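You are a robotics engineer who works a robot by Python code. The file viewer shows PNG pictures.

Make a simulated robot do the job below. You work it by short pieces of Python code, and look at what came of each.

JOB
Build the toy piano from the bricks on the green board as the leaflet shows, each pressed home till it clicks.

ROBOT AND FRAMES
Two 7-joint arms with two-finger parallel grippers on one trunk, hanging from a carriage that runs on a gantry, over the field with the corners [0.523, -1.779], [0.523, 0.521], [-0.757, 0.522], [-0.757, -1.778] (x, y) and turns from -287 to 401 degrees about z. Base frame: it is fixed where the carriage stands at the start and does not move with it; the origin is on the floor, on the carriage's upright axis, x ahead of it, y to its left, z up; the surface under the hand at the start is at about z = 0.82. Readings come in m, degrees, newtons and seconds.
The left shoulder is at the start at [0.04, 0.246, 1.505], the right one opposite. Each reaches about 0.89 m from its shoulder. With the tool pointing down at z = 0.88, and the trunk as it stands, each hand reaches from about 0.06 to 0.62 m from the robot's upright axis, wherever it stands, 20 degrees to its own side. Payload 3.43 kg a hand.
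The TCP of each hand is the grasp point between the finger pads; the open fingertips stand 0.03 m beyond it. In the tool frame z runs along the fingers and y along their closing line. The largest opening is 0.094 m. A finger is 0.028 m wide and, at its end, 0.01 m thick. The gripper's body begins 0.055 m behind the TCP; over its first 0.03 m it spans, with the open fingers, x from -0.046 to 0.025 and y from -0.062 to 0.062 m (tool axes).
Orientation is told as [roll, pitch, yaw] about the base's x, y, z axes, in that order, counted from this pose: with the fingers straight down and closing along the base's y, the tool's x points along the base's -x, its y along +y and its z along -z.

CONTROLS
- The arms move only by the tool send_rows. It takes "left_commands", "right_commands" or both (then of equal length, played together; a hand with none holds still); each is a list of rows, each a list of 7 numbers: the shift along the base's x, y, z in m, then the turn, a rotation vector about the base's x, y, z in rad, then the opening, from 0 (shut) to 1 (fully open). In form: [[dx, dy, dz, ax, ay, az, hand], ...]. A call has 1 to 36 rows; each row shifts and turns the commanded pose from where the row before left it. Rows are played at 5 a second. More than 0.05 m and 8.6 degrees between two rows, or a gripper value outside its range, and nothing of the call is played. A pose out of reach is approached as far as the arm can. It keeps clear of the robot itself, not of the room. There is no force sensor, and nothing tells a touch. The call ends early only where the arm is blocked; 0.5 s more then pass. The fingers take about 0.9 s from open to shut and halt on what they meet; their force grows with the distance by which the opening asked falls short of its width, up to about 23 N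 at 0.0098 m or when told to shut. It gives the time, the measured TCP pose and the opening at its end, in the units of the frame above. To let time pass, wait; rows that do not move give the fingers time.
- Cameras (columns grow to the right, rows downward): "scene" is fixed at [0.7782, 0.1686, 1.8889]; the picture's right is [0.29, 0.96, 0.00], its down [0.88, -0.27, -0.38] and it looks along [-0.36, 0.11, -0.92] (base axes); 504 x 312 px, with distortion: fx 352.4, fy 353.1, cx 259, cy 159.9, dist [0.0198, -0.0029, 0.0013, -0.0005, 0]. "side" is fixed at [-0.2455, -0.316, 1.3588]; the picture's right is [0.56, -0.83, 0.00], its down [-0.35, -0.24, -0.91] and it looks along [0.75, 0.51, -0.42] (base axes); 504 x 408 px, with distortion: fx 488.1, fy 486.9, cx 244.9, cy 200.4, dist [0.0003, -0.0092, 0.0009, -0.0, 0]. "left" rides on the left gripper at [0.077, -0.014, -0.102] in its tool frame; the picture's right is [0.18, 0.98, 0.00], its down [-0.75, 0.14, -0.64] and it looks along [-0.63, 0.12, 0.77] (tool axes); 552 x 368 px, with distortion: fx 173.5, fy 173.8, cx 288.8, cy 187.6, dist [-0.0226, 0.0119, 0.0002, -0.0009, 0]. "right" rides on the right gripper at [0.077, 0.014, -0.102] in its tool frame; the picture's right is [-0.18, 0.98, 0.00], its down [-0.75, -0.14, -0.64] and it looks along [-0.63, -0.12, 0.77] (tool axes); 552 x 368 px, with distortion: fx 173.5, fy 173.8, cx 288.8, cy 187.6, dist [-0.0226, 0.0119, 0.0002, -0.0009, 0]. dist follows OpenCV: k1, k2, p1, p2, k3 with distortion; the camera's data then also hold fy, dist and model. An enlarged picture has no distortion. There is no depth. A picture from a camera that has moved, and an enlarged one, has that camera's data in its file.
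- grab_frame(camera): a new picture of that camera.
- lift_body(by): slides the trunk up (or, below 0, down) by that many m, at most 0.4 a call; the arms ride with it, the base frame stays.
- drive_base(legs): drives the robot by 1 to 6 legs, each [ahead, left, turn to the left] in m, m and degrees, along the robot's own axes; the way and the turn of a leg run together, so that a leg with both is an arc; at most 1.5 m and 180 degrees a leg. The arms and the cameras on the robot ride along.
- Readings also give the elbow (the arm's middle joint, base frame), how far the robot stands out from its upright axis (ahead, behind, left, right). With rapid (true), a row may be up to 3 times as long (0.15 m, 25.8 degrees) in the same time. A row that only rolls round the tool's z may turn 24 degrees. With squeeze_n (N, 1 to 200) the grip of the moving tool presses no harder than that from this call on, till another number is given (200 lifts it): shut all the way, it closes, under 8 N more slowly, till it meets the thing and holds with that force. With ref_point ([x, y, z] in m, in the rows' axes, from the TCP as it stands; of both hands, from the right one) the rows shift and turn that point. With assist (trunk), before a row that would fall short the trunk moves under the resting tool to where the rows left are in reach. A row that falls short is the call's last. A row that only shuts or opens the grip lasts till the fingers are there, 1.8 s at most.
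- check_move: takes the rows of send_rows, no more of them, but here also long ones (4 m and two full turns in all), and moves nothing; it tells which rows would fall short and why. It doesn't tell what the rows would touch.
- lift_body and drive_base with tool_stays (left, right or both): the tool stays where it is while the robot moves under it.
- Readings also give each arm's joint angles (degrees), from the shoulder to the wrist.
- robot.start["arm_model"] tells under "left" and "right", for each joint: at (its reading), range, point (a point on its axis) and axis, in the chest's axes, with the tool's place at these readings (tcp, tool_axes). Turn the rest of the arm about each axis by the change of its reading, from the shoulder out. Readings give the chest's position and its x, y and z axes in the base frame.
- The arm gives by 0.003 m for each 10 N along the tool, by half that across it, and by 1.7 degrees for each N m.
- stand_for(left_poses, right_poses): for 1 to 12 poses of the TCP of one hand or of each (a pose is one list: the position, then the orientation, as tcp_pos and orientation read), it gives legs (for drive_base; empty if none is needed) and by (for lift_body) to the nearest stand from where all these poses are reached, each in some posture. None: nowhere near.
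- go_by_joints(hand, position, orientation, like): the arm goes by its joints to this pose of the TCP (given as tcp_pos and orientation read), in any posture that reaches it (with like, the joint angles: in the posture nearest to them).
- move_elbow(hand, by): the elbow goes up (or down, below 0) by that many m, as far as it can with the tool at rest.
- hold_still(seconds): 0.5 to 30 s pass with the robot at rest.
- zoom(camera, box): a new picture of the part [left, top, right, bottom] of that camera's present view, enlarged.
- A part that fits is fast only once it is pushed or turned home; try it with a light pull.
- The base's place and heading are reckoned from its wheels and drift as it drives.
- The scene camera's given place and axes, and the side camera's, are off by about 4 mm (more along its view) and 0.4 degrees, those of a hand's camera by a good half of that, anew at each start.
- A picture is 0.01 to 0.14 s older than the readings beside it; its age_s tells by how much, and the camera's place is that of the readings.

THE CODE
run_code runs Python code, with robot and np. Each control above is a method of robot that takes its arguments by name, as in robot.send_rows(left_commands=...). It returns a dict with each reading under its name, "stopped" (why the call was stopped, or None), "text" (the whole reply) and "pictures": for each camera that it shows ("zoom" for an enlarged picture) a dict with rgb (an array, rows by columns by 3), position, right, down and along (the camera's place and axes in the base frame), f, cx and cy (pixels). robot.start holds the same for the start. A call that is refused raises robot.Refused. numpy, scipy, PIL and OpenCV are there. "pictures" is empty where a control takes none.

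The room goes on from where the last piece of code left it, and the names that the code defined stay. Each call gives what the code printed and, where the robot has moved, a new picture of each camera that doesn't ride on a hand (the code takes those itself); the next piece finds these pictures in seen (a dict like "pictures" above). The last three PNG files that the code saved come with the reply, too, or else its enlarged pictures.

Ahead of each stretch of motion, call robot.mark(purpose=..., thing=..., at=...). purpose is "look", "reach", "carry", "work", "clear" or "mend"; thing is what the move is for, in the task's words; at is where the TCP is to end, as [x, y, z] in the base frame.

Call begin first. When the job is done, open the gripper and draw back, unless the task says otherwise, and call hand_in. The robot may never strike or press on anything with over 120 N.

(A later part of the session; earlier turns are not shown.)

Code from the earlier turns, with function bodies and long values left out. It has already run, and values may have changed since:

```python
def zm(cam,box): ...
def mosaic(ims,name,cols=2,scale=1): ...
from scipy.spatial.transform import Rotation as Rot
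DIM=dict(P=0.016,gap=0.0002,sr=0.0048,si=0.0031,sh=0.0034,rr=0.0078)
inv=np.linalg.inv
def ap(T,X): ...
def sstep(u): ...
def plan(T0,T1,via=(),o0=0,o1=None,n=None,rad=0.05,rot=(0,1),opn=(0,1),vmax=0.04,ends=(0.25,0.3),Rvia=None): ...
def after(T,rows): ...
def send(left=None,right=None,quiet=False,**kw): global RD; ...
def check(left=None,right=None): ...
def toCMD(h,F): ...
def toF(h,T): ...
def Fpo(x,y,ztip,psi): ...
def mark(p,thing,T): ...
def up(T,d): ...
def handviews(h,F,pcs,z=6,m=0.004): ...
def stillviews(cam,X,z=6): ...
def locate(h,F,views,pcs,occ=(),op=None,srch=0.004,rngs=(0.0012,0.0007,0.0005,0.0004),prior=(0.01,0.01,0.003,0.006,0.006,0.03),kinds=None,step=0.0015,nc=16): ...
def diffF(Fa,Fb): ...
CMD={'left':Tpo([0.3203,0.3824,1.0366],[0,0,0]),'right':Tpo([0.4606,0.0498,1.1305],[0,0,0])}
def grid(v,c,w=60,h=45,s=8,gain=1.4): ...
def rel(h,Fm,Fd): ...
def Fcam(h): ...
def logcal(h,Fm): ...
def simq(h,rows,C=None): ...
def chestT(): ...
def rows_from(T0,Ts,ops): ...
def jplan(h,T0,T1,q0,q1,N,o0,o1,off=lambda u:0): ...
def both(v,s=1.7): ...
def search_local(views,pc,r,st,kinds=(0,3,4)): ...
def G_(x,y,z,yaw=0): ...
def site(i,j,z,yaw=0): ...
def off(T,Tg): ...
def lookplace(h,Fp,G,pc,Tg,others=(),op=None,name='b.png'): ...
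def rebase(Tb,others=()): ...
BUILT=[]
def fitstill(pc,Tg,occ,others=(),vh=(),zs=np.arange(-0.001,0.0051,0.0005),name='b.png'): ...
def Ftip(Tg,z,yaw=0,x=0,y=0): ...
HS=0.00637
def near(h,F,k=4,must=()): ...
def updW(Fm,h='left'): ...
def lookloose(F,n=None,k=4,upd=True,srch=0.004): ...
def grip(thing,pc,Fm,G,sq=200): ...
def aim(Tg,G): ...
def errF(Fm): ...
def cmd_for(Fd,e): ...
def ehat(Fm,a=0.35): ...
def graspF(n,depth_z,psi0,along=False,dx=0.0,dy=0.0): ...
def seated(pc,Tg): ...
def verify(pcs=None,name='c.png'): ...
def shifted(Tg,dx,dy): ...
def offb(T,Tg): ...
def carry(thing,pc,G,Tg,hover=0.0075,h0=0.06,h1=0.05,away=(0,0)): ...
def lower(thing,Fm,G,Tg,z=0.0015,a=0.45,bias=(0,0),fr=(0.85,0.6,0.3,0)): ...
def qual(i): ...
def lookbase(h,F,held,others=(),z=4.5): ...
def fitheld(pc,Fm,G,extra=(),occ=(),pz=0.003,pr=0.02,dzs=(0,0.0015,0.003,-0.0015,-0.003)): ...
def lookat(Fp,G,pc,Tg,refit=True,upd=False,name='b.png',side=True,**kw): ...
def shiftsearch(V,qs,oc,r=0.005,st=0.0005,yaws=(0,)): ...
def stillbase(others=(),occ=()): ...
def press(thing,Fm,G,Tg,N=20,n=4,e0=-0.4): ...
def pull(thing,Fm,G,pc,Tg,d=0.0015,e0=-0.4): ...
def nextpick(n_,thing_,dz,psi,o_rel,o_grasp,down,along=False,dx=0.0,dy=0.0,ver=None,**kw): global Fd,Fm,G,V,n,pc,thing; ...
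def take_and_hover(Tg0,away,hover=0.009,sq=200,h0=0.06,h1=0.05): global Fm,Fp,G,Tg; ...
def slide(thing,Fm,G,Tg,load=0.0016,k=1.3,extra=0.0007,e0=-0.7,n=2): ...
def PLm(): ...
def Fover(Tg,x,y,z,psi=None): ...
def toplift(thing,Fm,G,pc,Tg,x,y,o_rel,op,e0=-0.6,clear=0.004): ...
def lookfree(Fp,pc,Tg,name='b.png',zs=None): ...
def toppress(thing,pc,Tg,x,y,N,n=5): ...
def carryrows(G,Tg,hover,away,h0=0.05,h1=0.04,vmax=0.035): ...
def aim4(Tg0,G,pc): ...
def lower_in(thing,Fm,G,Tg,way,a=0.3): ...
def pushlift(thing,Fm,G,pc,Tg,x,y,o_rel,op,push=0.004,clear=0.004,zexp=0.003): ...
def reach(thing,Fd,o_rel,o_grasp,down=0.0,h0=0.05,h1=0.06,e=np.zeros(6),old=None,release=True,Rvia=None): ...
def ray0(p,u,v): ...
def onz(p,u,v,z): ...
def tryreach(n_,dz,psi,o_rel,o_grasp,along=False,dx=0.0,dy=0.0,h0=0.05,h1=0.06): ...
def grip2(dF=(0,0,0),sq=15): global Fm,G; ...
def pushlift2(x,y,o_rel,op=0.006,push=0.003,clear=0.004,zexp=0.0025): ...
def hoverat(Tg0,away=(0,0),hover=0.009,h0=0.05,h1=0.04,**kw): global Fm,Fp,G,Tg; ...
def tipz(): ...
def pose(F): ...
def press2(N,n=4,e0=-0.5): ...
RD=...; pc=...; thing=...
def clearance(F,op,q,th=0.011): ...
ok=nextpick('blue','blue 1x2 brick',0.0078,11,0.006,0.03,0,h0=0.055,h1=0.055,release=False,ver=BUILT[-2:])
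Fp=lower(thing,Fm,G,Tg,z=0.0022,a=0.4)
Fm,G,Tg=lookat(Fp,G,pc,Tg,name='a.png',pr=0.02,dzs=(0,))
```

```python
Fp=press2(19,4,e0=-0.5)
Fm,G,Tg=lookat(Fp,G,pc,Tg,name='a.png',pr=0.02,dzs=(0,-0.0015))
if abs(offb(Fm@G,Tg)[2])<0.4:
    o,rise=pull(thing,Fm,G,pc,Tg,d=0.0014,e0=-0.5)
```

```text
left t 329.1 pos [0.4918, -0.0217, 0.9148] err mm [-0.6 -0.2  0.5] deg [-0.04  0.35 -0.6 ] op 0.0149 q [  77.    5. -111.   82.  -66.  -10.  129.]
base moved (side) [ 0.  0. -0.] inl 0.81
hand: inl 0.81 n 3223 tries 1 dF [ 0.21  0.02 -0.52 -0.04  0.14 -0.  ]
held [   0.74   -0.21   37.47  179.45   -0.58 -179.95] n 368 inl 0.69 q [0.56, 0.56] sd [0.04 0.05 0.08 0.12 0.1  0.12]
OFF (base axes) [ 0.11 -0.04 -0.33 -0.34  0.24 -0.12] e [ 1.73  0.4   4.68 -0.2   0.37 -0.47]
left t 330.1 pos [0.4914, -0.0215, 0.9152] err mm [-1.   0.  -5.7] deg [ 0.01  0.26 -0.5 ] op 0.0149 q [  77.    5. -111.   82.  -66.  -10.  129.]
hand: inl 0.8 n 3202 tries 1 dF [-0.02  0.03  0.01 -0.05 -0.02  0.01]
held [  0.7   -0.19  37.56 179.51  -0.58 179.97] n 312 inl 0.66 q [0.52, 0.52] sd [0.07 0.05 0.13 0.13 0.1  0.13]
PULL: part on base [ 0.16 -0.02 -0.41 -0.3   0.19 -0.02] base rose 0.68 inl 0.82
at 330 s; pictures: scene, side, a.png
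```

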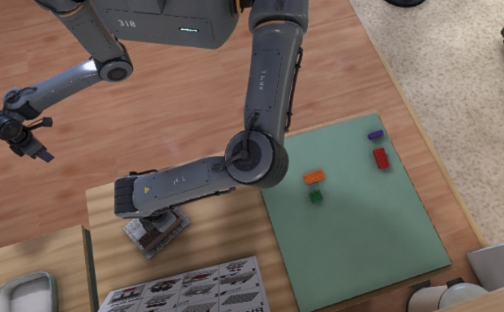

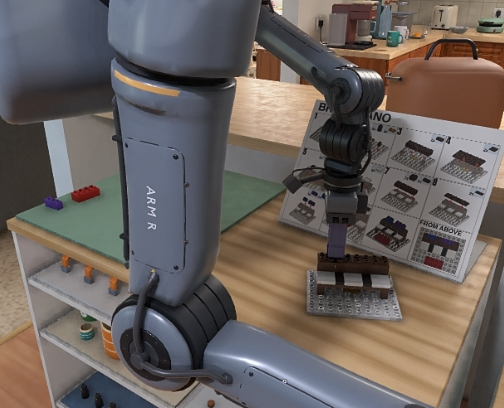

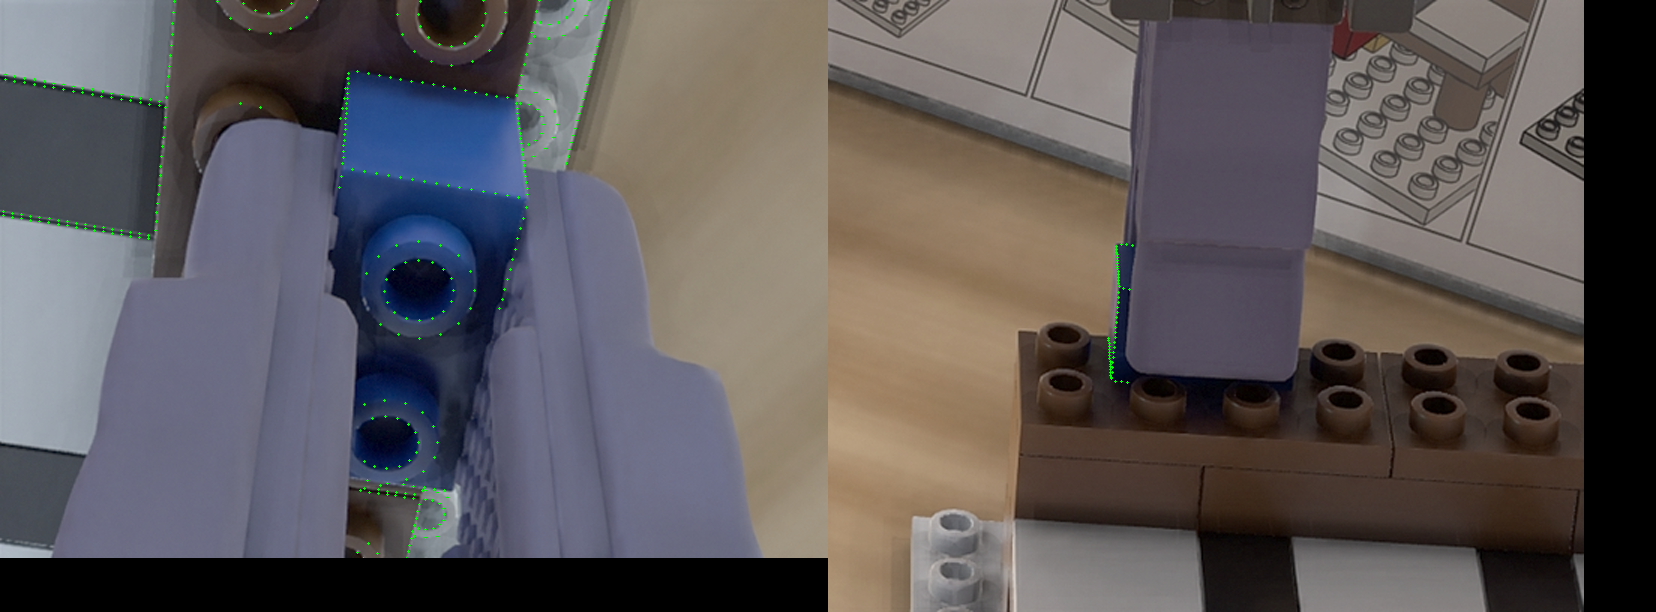

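```python
seated(pc,Tg)
ok=nextpick('pur','purple 1x3 brick',0.0072,-87,0.028,0.03,min(rise,1.5)/1000+0.0003,h0=0.05,h1=0.055,ver=BUILT[-1:])
print(RD['left_joint angles'],RD['stopped'])
```

```text
29 every row is in reach
left t 337.1 pos [0.3926, 0.6818, 0.8669] err mm [-0.6  0.5 -3.9] deg [-0.22  0.59 -0.38] op 0.0297 q [  76.  114. -141.  104.  -27.   -7.   10.]
base [469.64 -66.23 823.45   0.     0.   -62.67] [-0.47  0.19  0.05] 0.84
blue seat [ 0.09 -0.19  0.17 -0.19 -0.22  0.02] n 846 inl 0.91
locate n 472 / 474 med 0.37 inl 0.76 dF mm [-1.   -2.03  0.57] deg [-0.24  0.52 -0.31]
arm error [-0.87 -1.9   0.54 -0.24  0.52 -0.32] W [ 3.3  -0.48  1.06  0.01]
in F [  2.13   1.43  37.75 179.47   0.21  -0.31] elbow [0.2721, 0.7084, 1.3905]
[76.3, 113.5, -141.0, 103.9, -26.9, -6.8, 10.0] None
at 337 s; pictures: scene, side, c.png, d.png
```

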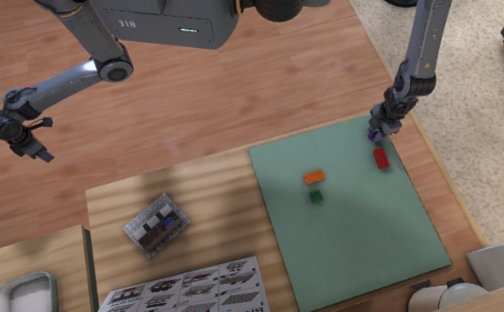

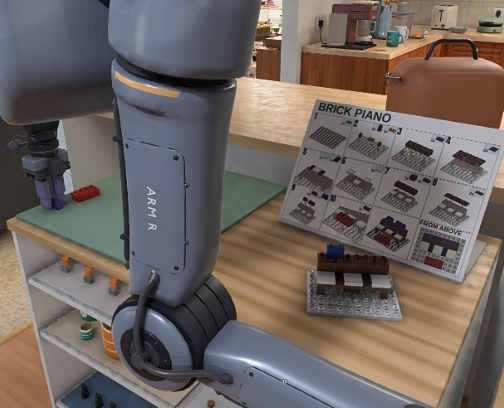

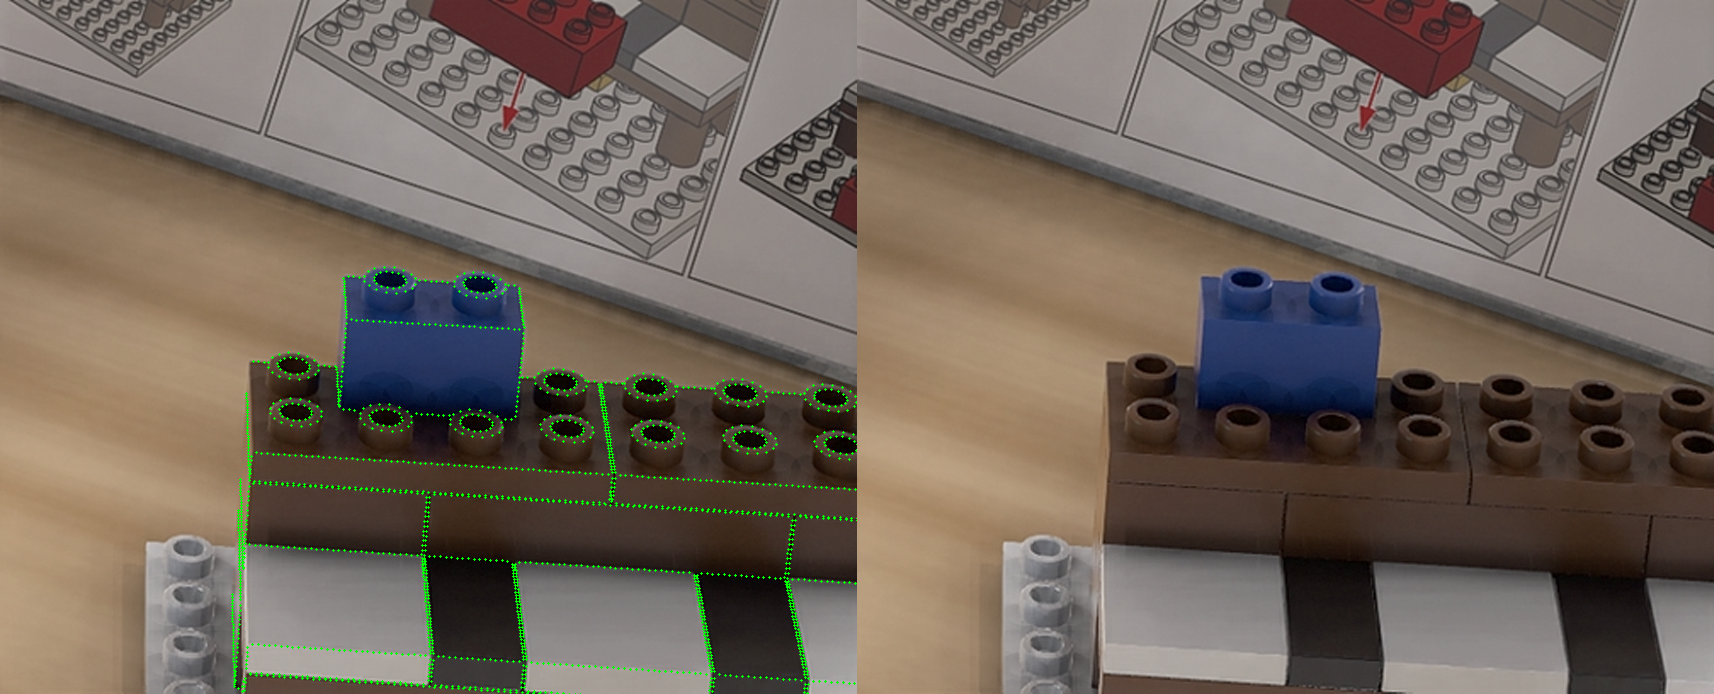

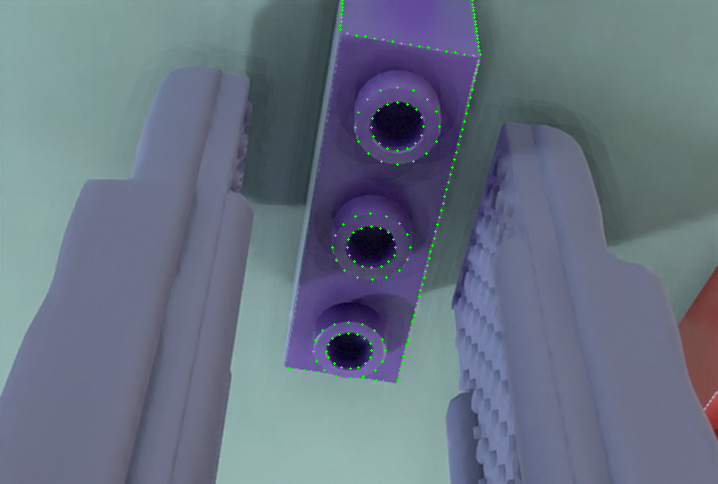

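```python
grip2((0,0,0),15)
G0=G.copy()
if 0.013<RD['left_opening']<0.017 and 0.0355<G[2,3]<0.0405:
    o=hoverat(site(6,1,9*HS),away=(0,0),hover=0.0105,h0=0.055,h1=0.045,pr=0.02,dzs=(0,0.002,0.004))
```

```text
left t 338.3 pos [0.3927, 0.6818, 0.8671] err mm [-0.5  0.5 -3.7] deg [-0.22  0.49 -0.38] op 0.0147 q [  76.  114. -141.  104.  -27.   -7.   10.]
held [   1.91   -0.12   37.84 -179.82    0.12    0.3 ] n 314 inl 0.76 q [0.6] sd [0.06 0.04 0.09 0.09 0.09 0.08]
opening 0.0147 width 0.0162
35 every row is in reach
left t 345.6 pos [0.5158, -0.0707, 0.9236] err mm [-2.9  1.3 -7. ] deg [-0.45  0.36 -0.29] op 0.0147 q [  77.   -3. -110.   67.  -68.   -4.  123.]
base moved (side) [ 0.03  0.06 -0.01] inl 0.81
hand: inl 0.81 n 2724 tries 1 dF [-1.86  0.89 -1.67 -0.21  0.16  0.18]
held [   1.96   -0.24   37.94 -179.61    0.32    0.17] n 498 inl 0.75 q [0.56, 0.57, 0.25] sd [0.03 0.04 0.05 0.09 0.08 0.08]
OFF (base axes) [-1.65 -1.58  8.73 -0.45  0.09  0.32] e [-0.3   1.73 -2.05 -0.54  0.26 -0.17]
arm error [-0.26  1.64 -1.95 -0.54  0.26 -0.17] W [ 3.33 -0.61  1.16  0.01]
at 346 s; pictures: scene, side, d.png, a.png
```

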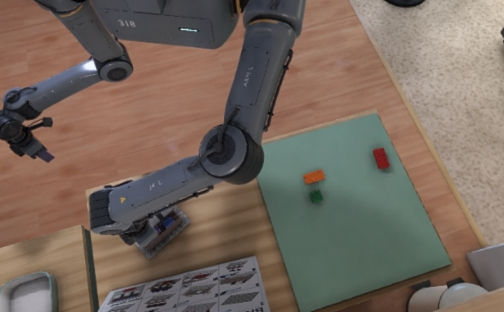

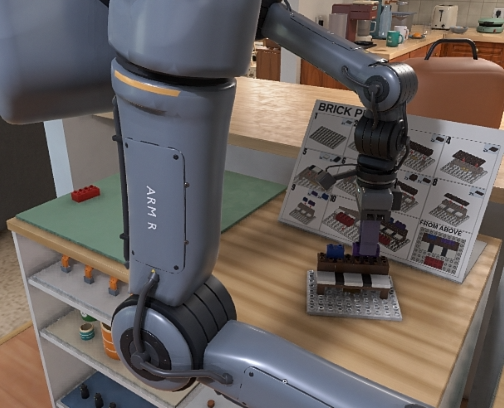

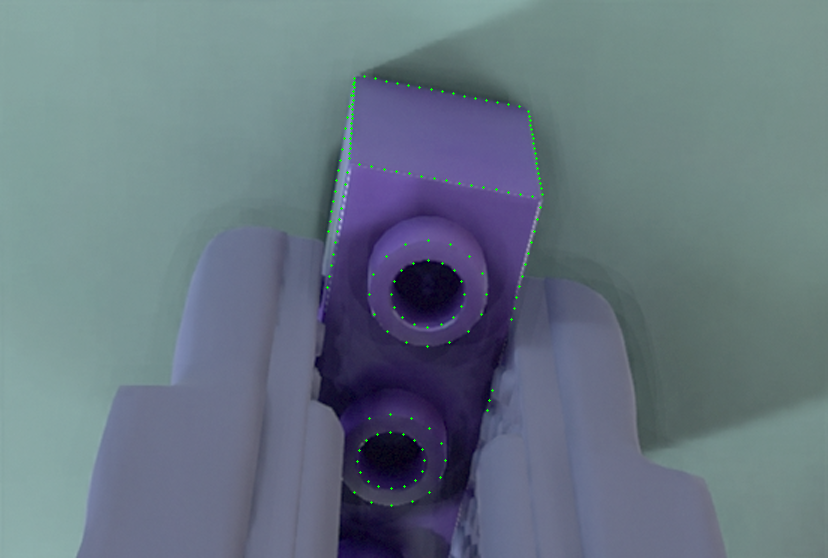

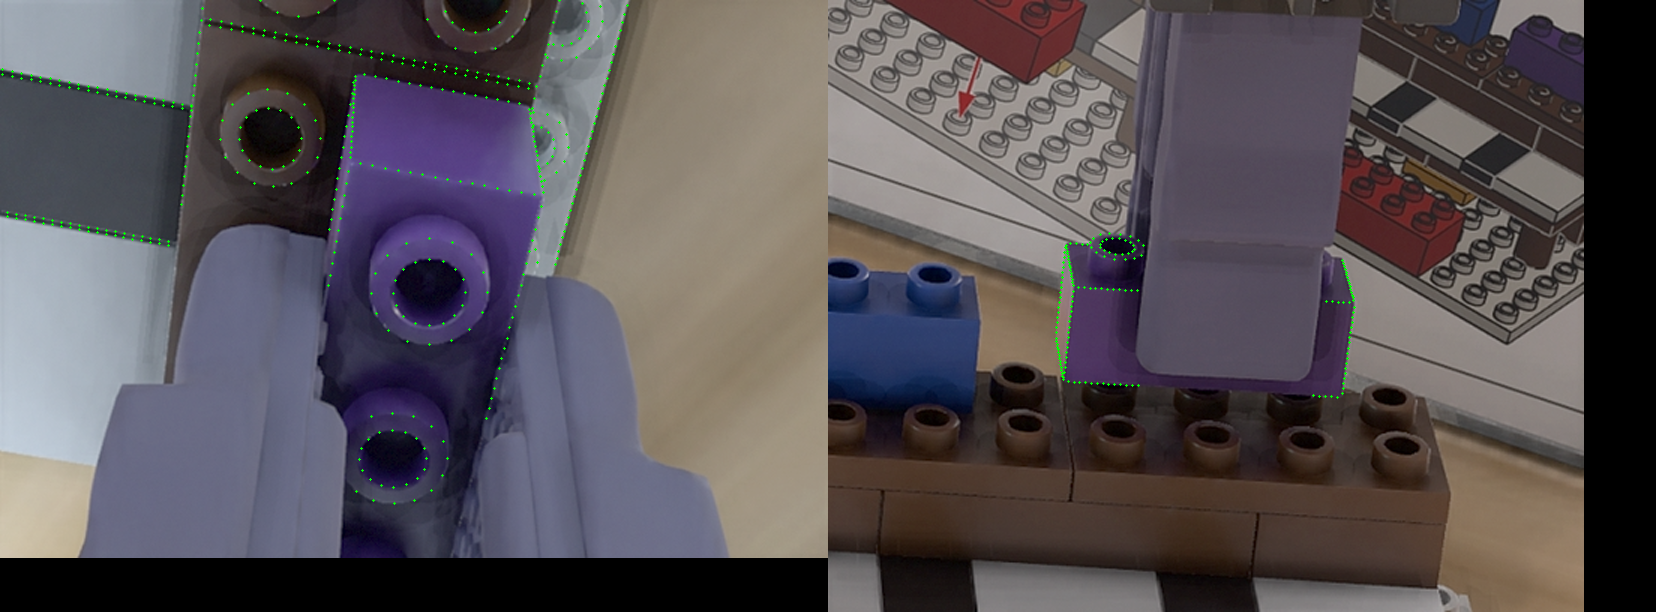

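```python
Fp=lower(thing,Fm,G,Tg,z=0.0020,a=0.3)
Fm,G,Tg=lookat(Fp,G,pc,Tg,name='a.png',pr=0.02,dzs=(0,))
```

```text
e [-0.26  1.64 -1.95 -0.54  0.26 -0.17] ehat [ 0.89  1.09 -0.92 -0.49  0.22 -0.22]
left t 346.7 pos [0.5187, -0.0713, 0.9188] err mm [-0.7  1.  -4. ] deg [-0.06  0.31 -0.32] op 0.0147 q [  77.   -4. -110.   65.  -67.   -4.  122.]
base moved (side) [ 0.26 -0.14 -0.01] inl 0.8
hand: inl 0.81 n 2300 tries 1 dF [-0.11 -0.43  1.26  0.17 -0.   -0.04]
held [   1.96   -0.22   37.9  -179.66    0.27    0.11] n 500 inl 0.78 q [0.58] sd [0.03 0.04 0.05 0.09 0.08 0.08]
OFF (base axes) [-0.03 -0.08  3.3   0.13  0.11  0.03] e [ 0.78  0.67  0.34 -0.31  0.22 -0.26]
at 347 s; pictures: scene, side, a.png
```

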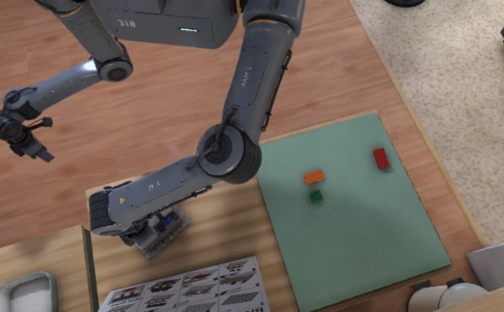

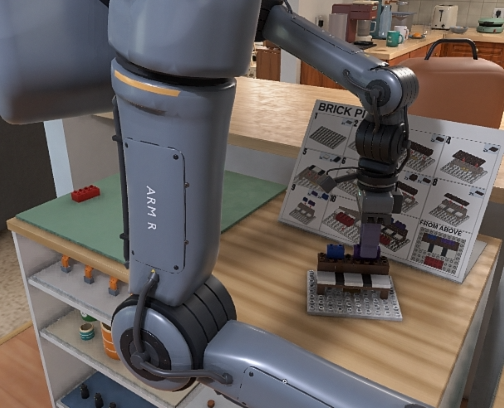

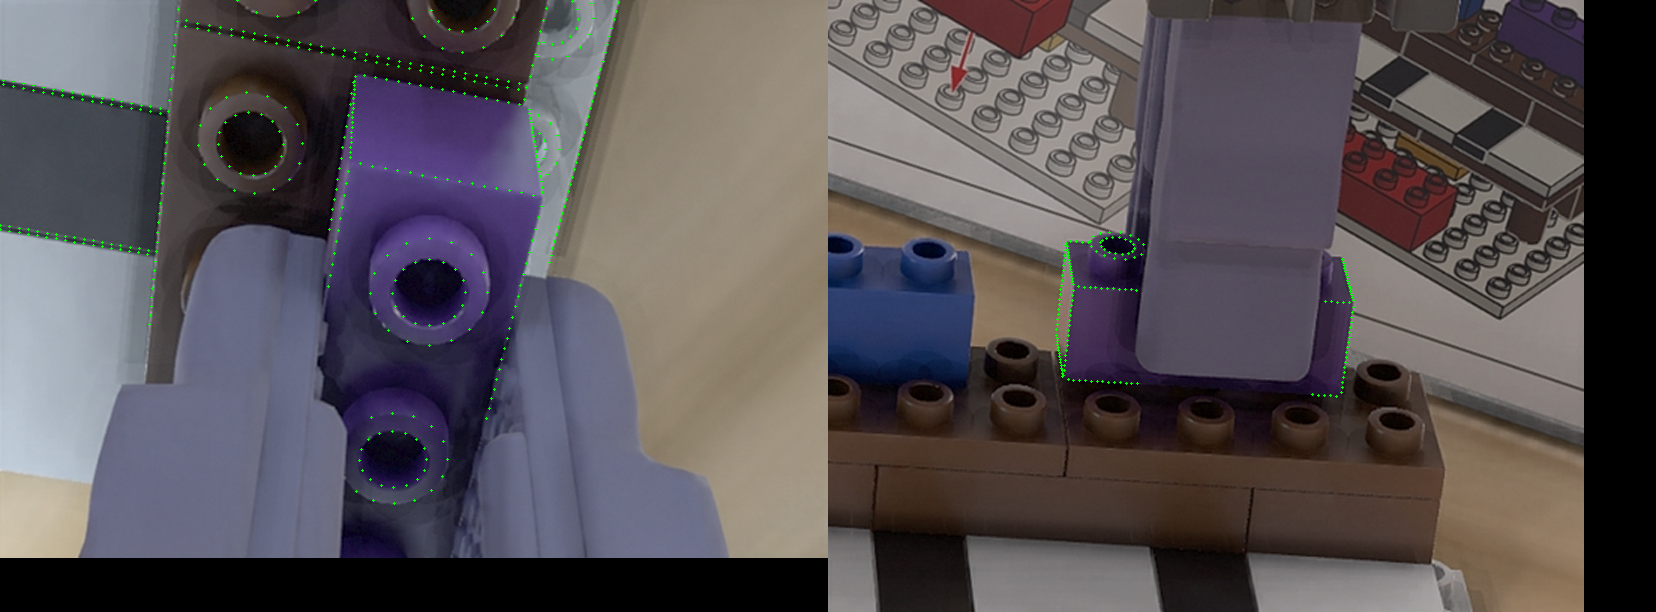

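```python
Fp=press2(22,5,e0=-0.6)
Fm,G,Tg=lookat(Fp,G,pc,Tg,name='a.png',pr=0.02,dzs=(0,-0.0015))
if abs(offb(Fm@G,Tg)[2])<0.45:
    o,rise=pull(thing,Fm,G,pc,Tg,d=0.0014,e0=-0.6)
```

```text
left t 347.9 pos [0.5184, -0.0716, 0.9156] err mm [-1.   0.7  1.7] deg [-0.1   0.18 -0.32] op 0.0148 q [  76.   -4. -110.   65.  -67.   -5.  122.]
base moved (side) [ 0.12 -0.04 -0.01] inl 0.8
hand: inl 0.81 n 2213 tries 1 dF [-0.01 -0.18 -0.15  0.05 -0.1  -0.07]
held [   1.91   -0.23   37.9  -179.47    0.16    0.06] n 486 inl 0.75 q [0.55, 0.54] sd [0.03 0.04 0.05 0.09 0.09 0.08]
OFF (base axes) [ 0.04 -0.06 -0.15  0.05 -0.01  0.02] e [ 0.77  0.49  5.84 -0.26  0.12 -0.32]
left t 348.9 pos [0.5179, -0.071, 0.9192] err mm [-1.5  1.3 -2.5] deg [-0.19  0.13 -0.32] op 0.0147 q [  78.   -4. -112.   66.  -66.   -4.  123.]
hand: inl 0.81 n 2205 tries 1 dF [ 0.32  0.16 -0.04 -0.2   0.46 -0.02]
held [   1.87   -0.26   37.91 -179.47    0.06    0.06] n 325 inl 0.69 q [0.52, 0.52] sd [0.07 0.04 0.11 0.1  0.1  0.09]
PULL: part on base [ 0.06 -0.06 -0.2  -0.46 -0.07  0.  ] base rose 2.99 inl 0.81
at 349 s; pictures: scene, side, a.png
```

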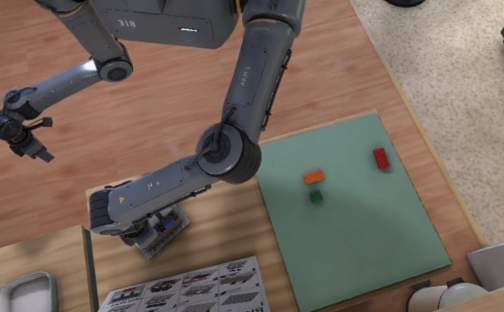

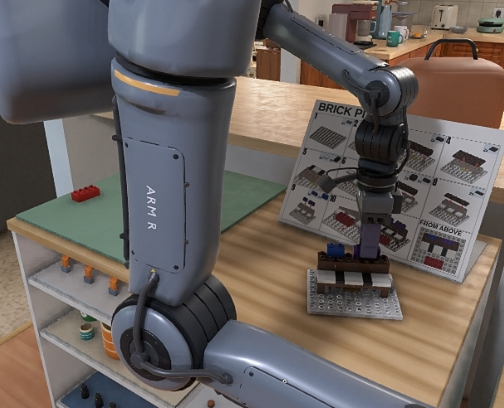

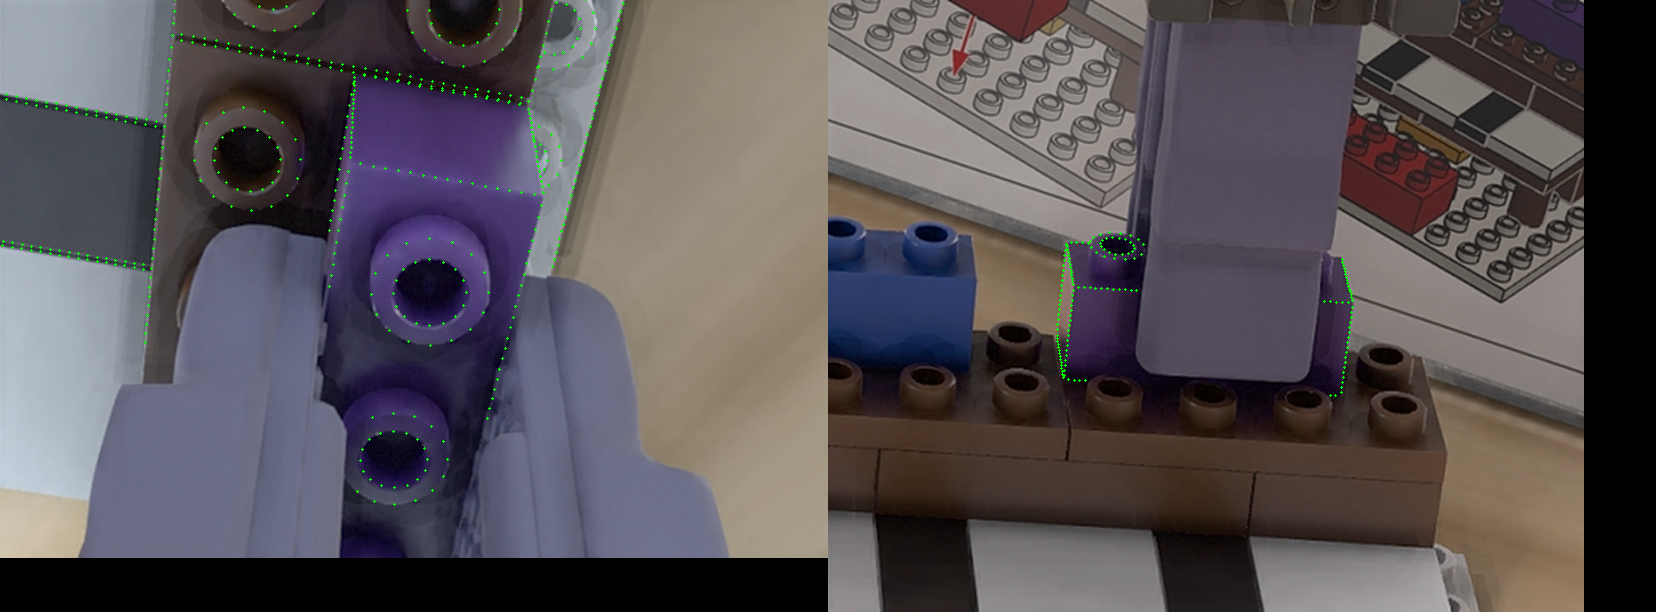

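```python
seated(pc,Tg)
ok=nextpick('red','red 2x4 brick',0.008,-7,0.028,0.044,0.0028,h0=0.055,h1=0.055,ver=BUILT[-2:])
print(RD['left_joint angles'],RD['stopped'])
```

```text
31 every row is in reach
left t 356.5 pos [0.4748, 0.6623, 0.866] err mm [-1.3 -0.8 -5.6] deg [-0.2   0.02 -0.42] op 0.0435 q [  73.  102. -133.   99.  -30.   -4.  100.]
base [469.7  -66.56 823.45   0.     0.   -62.58] [-0.08  0.02  0.12] 0.83
blue seat [ 0.07 -0.18  0.19 -0.18 -0.14  0.02] n 850 inl 0.93
pur seat [0.01 0.34 0.13 0.38 0.05 0.05] n 1187 inl 0.89
locate n 575 / 579 med 0.24 inl 0.87 dF mm [-1.08 -2.12 -0.36] deg [-0.22 -0.18 -0.23]
arm error [-0.98 -2.01 -0.34 -0.22 -0.18 -0.24] W [ 3.34 -0.44  1.18  0.01]
in F [ -0.68   2.36  37.63 179.8    0.2   -0.23] elbow [0.3369, 0.6971, 1.3783]
[73.1, 102.4, -133.3, 98.9, -30.0, -3.9, 100.0] None
at 356 s; pictures: scene, side, c.png, d.png
```

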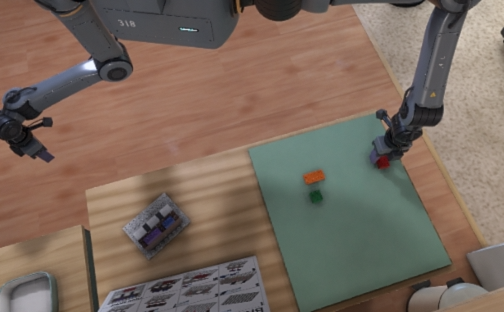

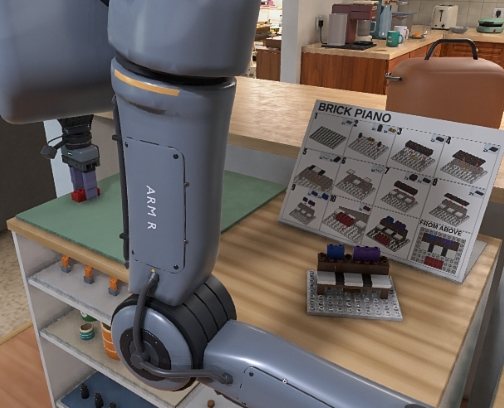

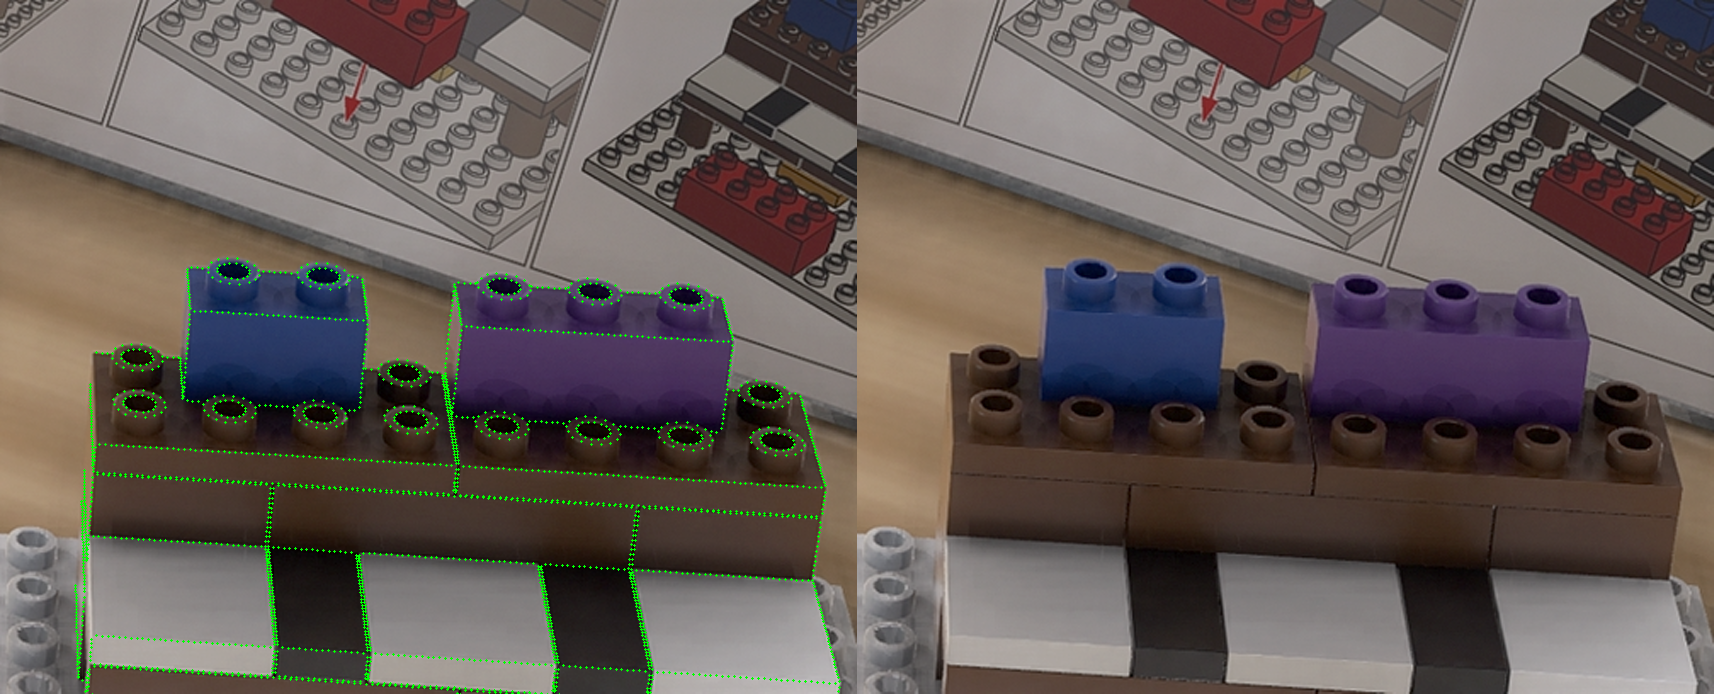

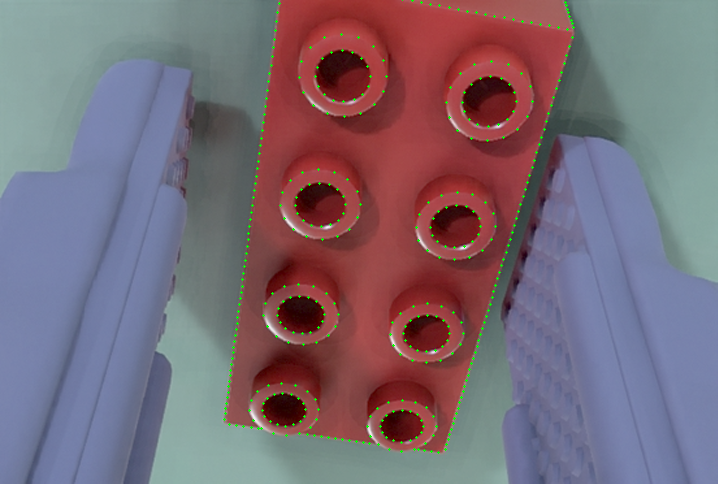

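```python
grip2((0,0,0),15)
G0=G.copy()
def boxpts(x,y,z,s=0.002):
    g=[np.linspace(a,b,max(2,int((b-a)/s)+1)) for a,b in (x,y,z)]; P=np.stack(np.meshgrid(*g,indexing='ij'),-1).reshape(-1,3)
    m=np.zeros(len(P),bool)
    for k,(a,b) in enumerate((x,y,z)): m|=np.isclose(P[:,k],a)|np.isclose(P[:,k],b)
    return P[m]
def handpts(op):
    o=op/2; L=[]
    for s in (1,-1):
        L+=[boxpts((-.014,.014),tuple(sorted((s*o,s*(o+.011)))),(0,.03)),boxpts((-.015,.015),tuple(sorted((s*o,s*(o+.017)))),(-.055,0),0.003)]
    return np.concatenate(L+[boxpts((-.046,.025),(-.062,.062),(-.085,-.055),0.005)])
def dist_built(X,pcs):
    d=1
    for q in pcs:
        L=ap(inv(q['T']),X); h=q['h']+(DIM['sh'] if q['studs'] else 0)
        e=np.maximum(np.abs(L-[0,0,h/2])-[q['nx']*DIM['P']/2,q['ny']*DIM['P']/2,h/2],0); d=min(d,np.linalg.norm(e,axis=1).min())
    return round(d*1000,1)
def poses_of(T0,rows):
    T=T0.copy(); out=[]
    for r in rows:
        for k in range(3):
            T=T.copy(); T[:3,3]+=np.array(r[:3])/3; T[:3,:3]=Rot.from_rotvec(np.array(r[3:6])/3).as_matrix()@T[:3,:3]; out.append(T)
    return out
Tg=aim4(site(4.5,6.5,HS),G,pc); Fp,Tp,rows=carryrows(G,Tg,0.0105,(0,-0.002),0.05,0.075)
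HPt=handpts(0.031); BP=ap(G,boxpts((-.032,.032),(-.016,.016),(0,.023)))
print(len(rows),[dist_built(ap(toF('left',T),np.r_[HPt,BP]),BUILT) for T in poses_of(CMD['left'],rows)[-36:]])
print('at seat',[dist_built(ap(Tg@inv(G),handpts(op)),BUILT) for op in (0.031,0.036,0.038)])
```

```text
left t 357.6 pos [0.4749, 0.6623, 0.8659] err mm [-1.2 -0.8 -5.7] deg [-0.2   0.02 -0.42] op 0.0309 q [  73.  102. -133.   99.  -30.   -4.  100.]
held [ -0.81  -0.11  37.54 179.98   0.13  -0.04] n 624 inl 0.8 q [0.67] sd [0.04 0.04 0.05 0.09 0.05 0.03]
opening 0.0309 width 0.0322
35 [np.float64(29.6), np.float64(24.0), np.float64(18.0), np.float64(17.6), np.float64(22.1), np.float64(23.8), np.float64(26.6), np.float64(30.5), np.float64(34.7), np.float64(38.2), np.float64(41.8), np.float64(44.6), np.float64(45.1), np.float64(45.8), np.float64(47.0), np.float64(43.3), np.float64(39.2), np.float64(35.4), np.float64(31.2), np.float64(27.4), np.float64(23.7), np.float64(19.9), np.float64(16.3), np.float64(12.9), np.float64(10.8), np.float64(9.3), np.float64(8.8), np.float64(8.8), np.float64(8.8), np.float64(8.8), np.float64(8.8), np.float64(8.8), np.float64(8.8), np.float64(8.8), np.float64(8.8), np.float64(8.8)]
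at seat [np.float64(5.3), np.float64(2.8), np.float64(1.8)]
at 358 s; pictures: scene, side, d.png
```

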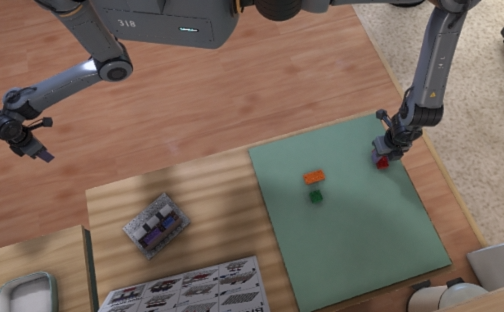

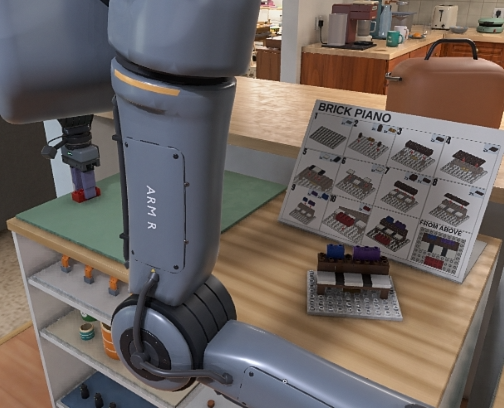

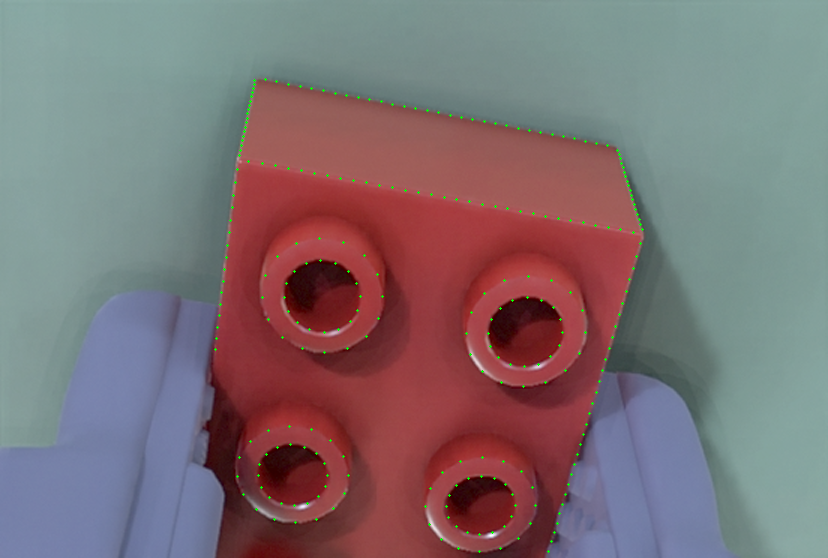

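```python
o=hoverat(site(4.5,6.5,HS),away=(0,-0.0015),hover=0.0105,h0=0.05,h1=0.078,pr=0.02,dzs=(0,0.002,0.004))
print(RD['left_joint angles'],RD['stopped'])
```

```text
35 every row is in reach
left t 364.8 pos [0.4265, -0.0893, 0.8756] err mm [-1.   0.5 -3.9] deg [-0.24  0.16 -0.33] op 0.0308 q [  71.  -11. -114.   66.  -65.   -9.  131.]
base moved (side) [ 0.03  0.08 -0.03] inl 0.76
hand: inl 0.74 n 1722 tries 4 dF [-0.76 -0.79  0.7  -0.02 -0.16  0.04]
held [  -0.65   -0.17   37.47 -179.89    0.2    -0.02] n 995 inl 0.82 q [0.64, 0.64, 0.19] sd [0.02 0.03 0.03 0.08 0.04 0.03]
OFF (base axes) [ 0.25 -2.6  11.27 -0.   -0.01  0.05] e [ 0.63  0.17  0.23 -0.37 -0.04 -0.3 ]
arm error [ 0.6   0.16  0.22 -0.37 -0.04 -0.3 ] W [ 3.31 -0.44  1.17  0.  ]
[71.0, -11.0, -113.6, 66.2, -64.6, -9.3, 130.8] None
at 365 s; pictures: scene, side, a.png
```

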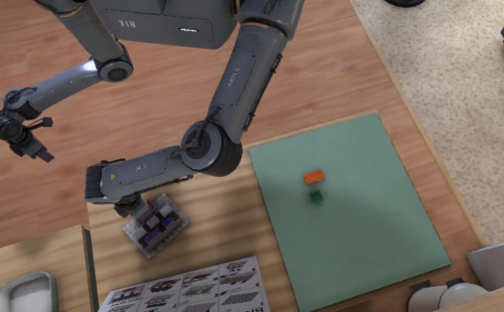

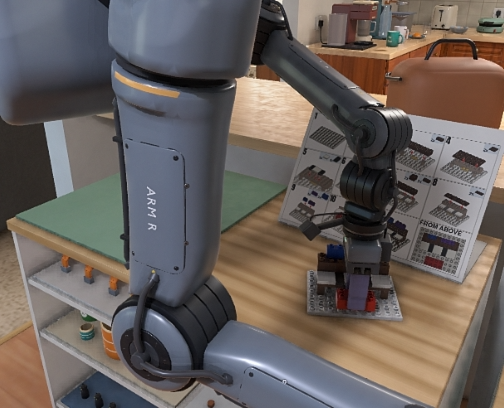

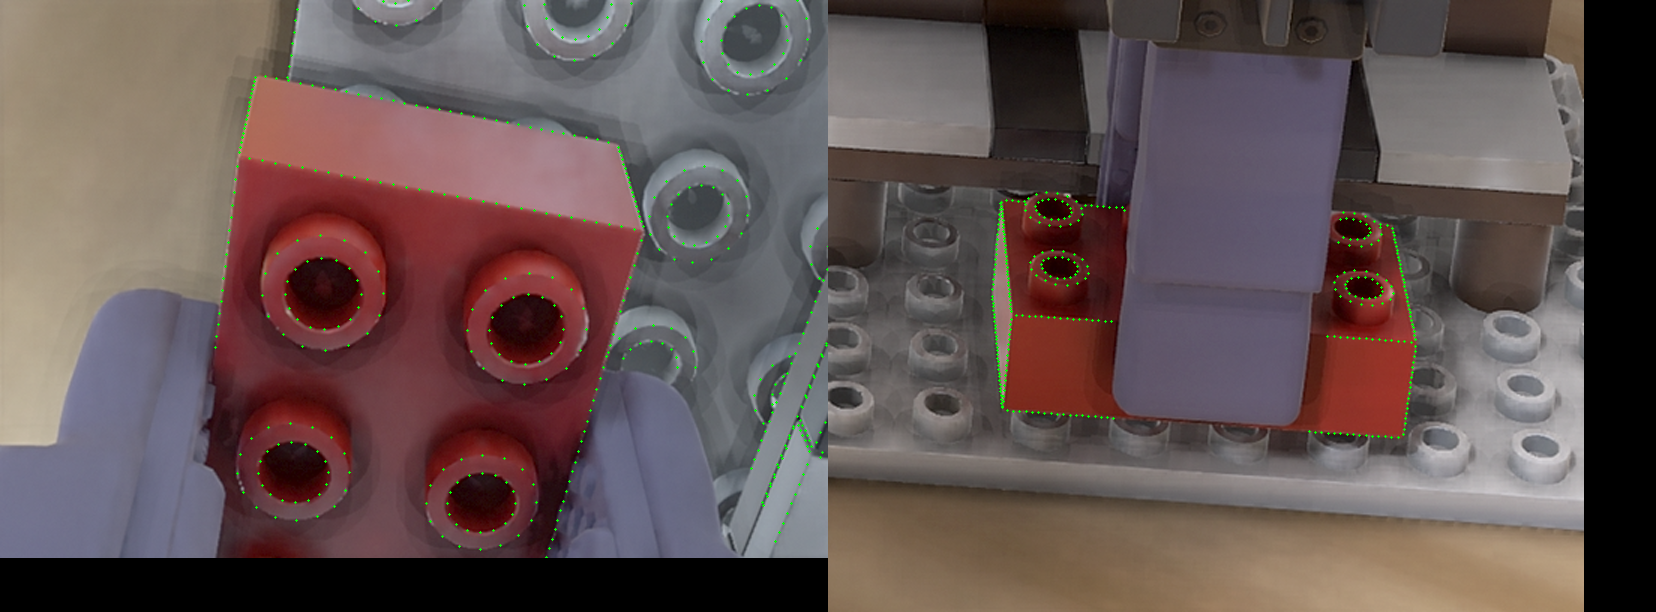

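```python
Fp=lower(thing,Fm,G,Tg,z=0.0022,a=0.45,fr=(0.85,0.62,0.4,0.2,0))
Fm,G,Tg=lookat(Fp,G,pc,Tg,name='a.png',pr=0.02,dzs=(0,))
```

```text
e [ 0.6   0.16  0.22 -0.37 -0.04 -0.3 ] ehat [ 0.95  0.54 -0.13 -0.37  0.   -0.31]
left t 366.0 pos [0.4271, -0.0873, 0.8674] err mm [-2.3  1.5 -3.4] deg [-0.29  0.28 -0.29] op 0.0308 q [  70.  -11. -114.   65.  -64.   -9.  130.]
base moved (side) [-0.58 -0.22  0.15] inl 0.79
hand: inl 0.74 n 1442 tries 4 dF [-0.46  0.34  0.96 -0.05 -0.01  0.04]
held [  -0.66   -0.18   37.47 -179.87    0.19   -0.01] n 995 inl 0.83 q [0.64] sd [0.02 0.03 0.03 0.08 0.04 0.03]
OFF (base axes) [-0.02 -0.06  3.16 -0.03 -0.07 -0.13] e [ 0.49  0.88  0.83 -0.42 -0.01 -0.27]
at 366 s; pictures: scene, side, a.png
```

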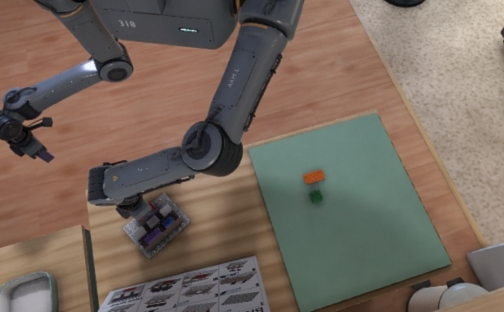

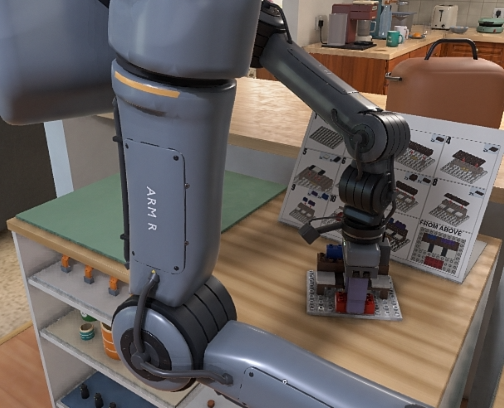

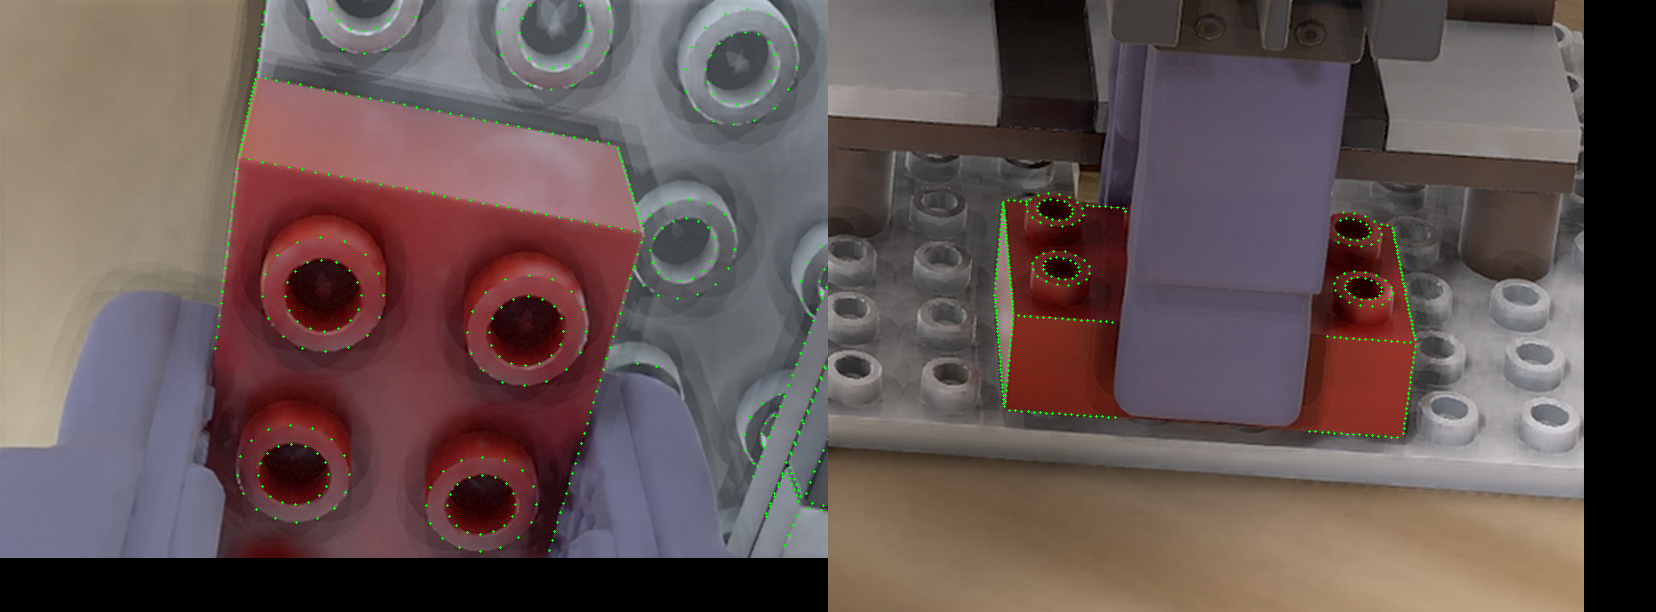

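```python
Fp=press2(34,6,e0=-0.2)
Fm,G,Tg=lookat(Fp,G,pc,Tg,name='a.png',pr=0.02,dzs=(0,-0.0015))
if abs(offb(Fm@G,Tg)[2])<0.4:
    o,rise=pull(thing,Fm,G,pc,Tg,d=0.0016,e0=-0.2)
```

```text
left t 367.6 pos [0.4281, -0.0885, 0.8632] err mm [-1.3  0.3  4.7] deg [-0.2   0.33 -0.49] op 0.0304 q [  70.  -12. -114.   64.  -64.   -9.  129.]
base moved (side) [ 0.29 -0.06 -0.  ] inl 0.79
hand: inl 0.7 n 1368 tries 4 dF [ 0.36 -0.79 -1.67  0.29  0.08 -0.06]
held [  -0.31   -0.19   36.02 -179.71   -0.12   -0.06] n 940 inl 0.84 q [0.67, 0.67] sd [0.02 0.03 0.03 0.08 0.04 0.03]
OFF (base axes) [ 0.03 -0.01 -0.22 -0.12 -0.09 -0.13] e [ 0.85  0.09  8.34 -0.13  0.06 -0.33]
left t 368.6 pos [0.4272, -0.0878, 0.8634] err mm [-2.2  1.  -5.2] deg [-0.15  0.46 -0.39] op 0.0304 q [  70.  -11. -114.   64.  -64.  -10.  129.]
hand: inl 0.73 n 1322 tries 4 dF [-0.03  0.   -0.02 -0.   -0.04  0.  ]
held [  -0.39   -0.19   36.1  -179.7    -0.18   -0.04] n 564 inl 0.86 q [0.69, 0.69] sd [0.04 0.04 0.05 0.1  0.05 0.03]
PULL: part on base [ 0.1  -0.02 -0.31 -0.1  -0.17 -0.14] base rose 0.59 inl 0.8
at 369 s; pictures: scene, side, a.png
```

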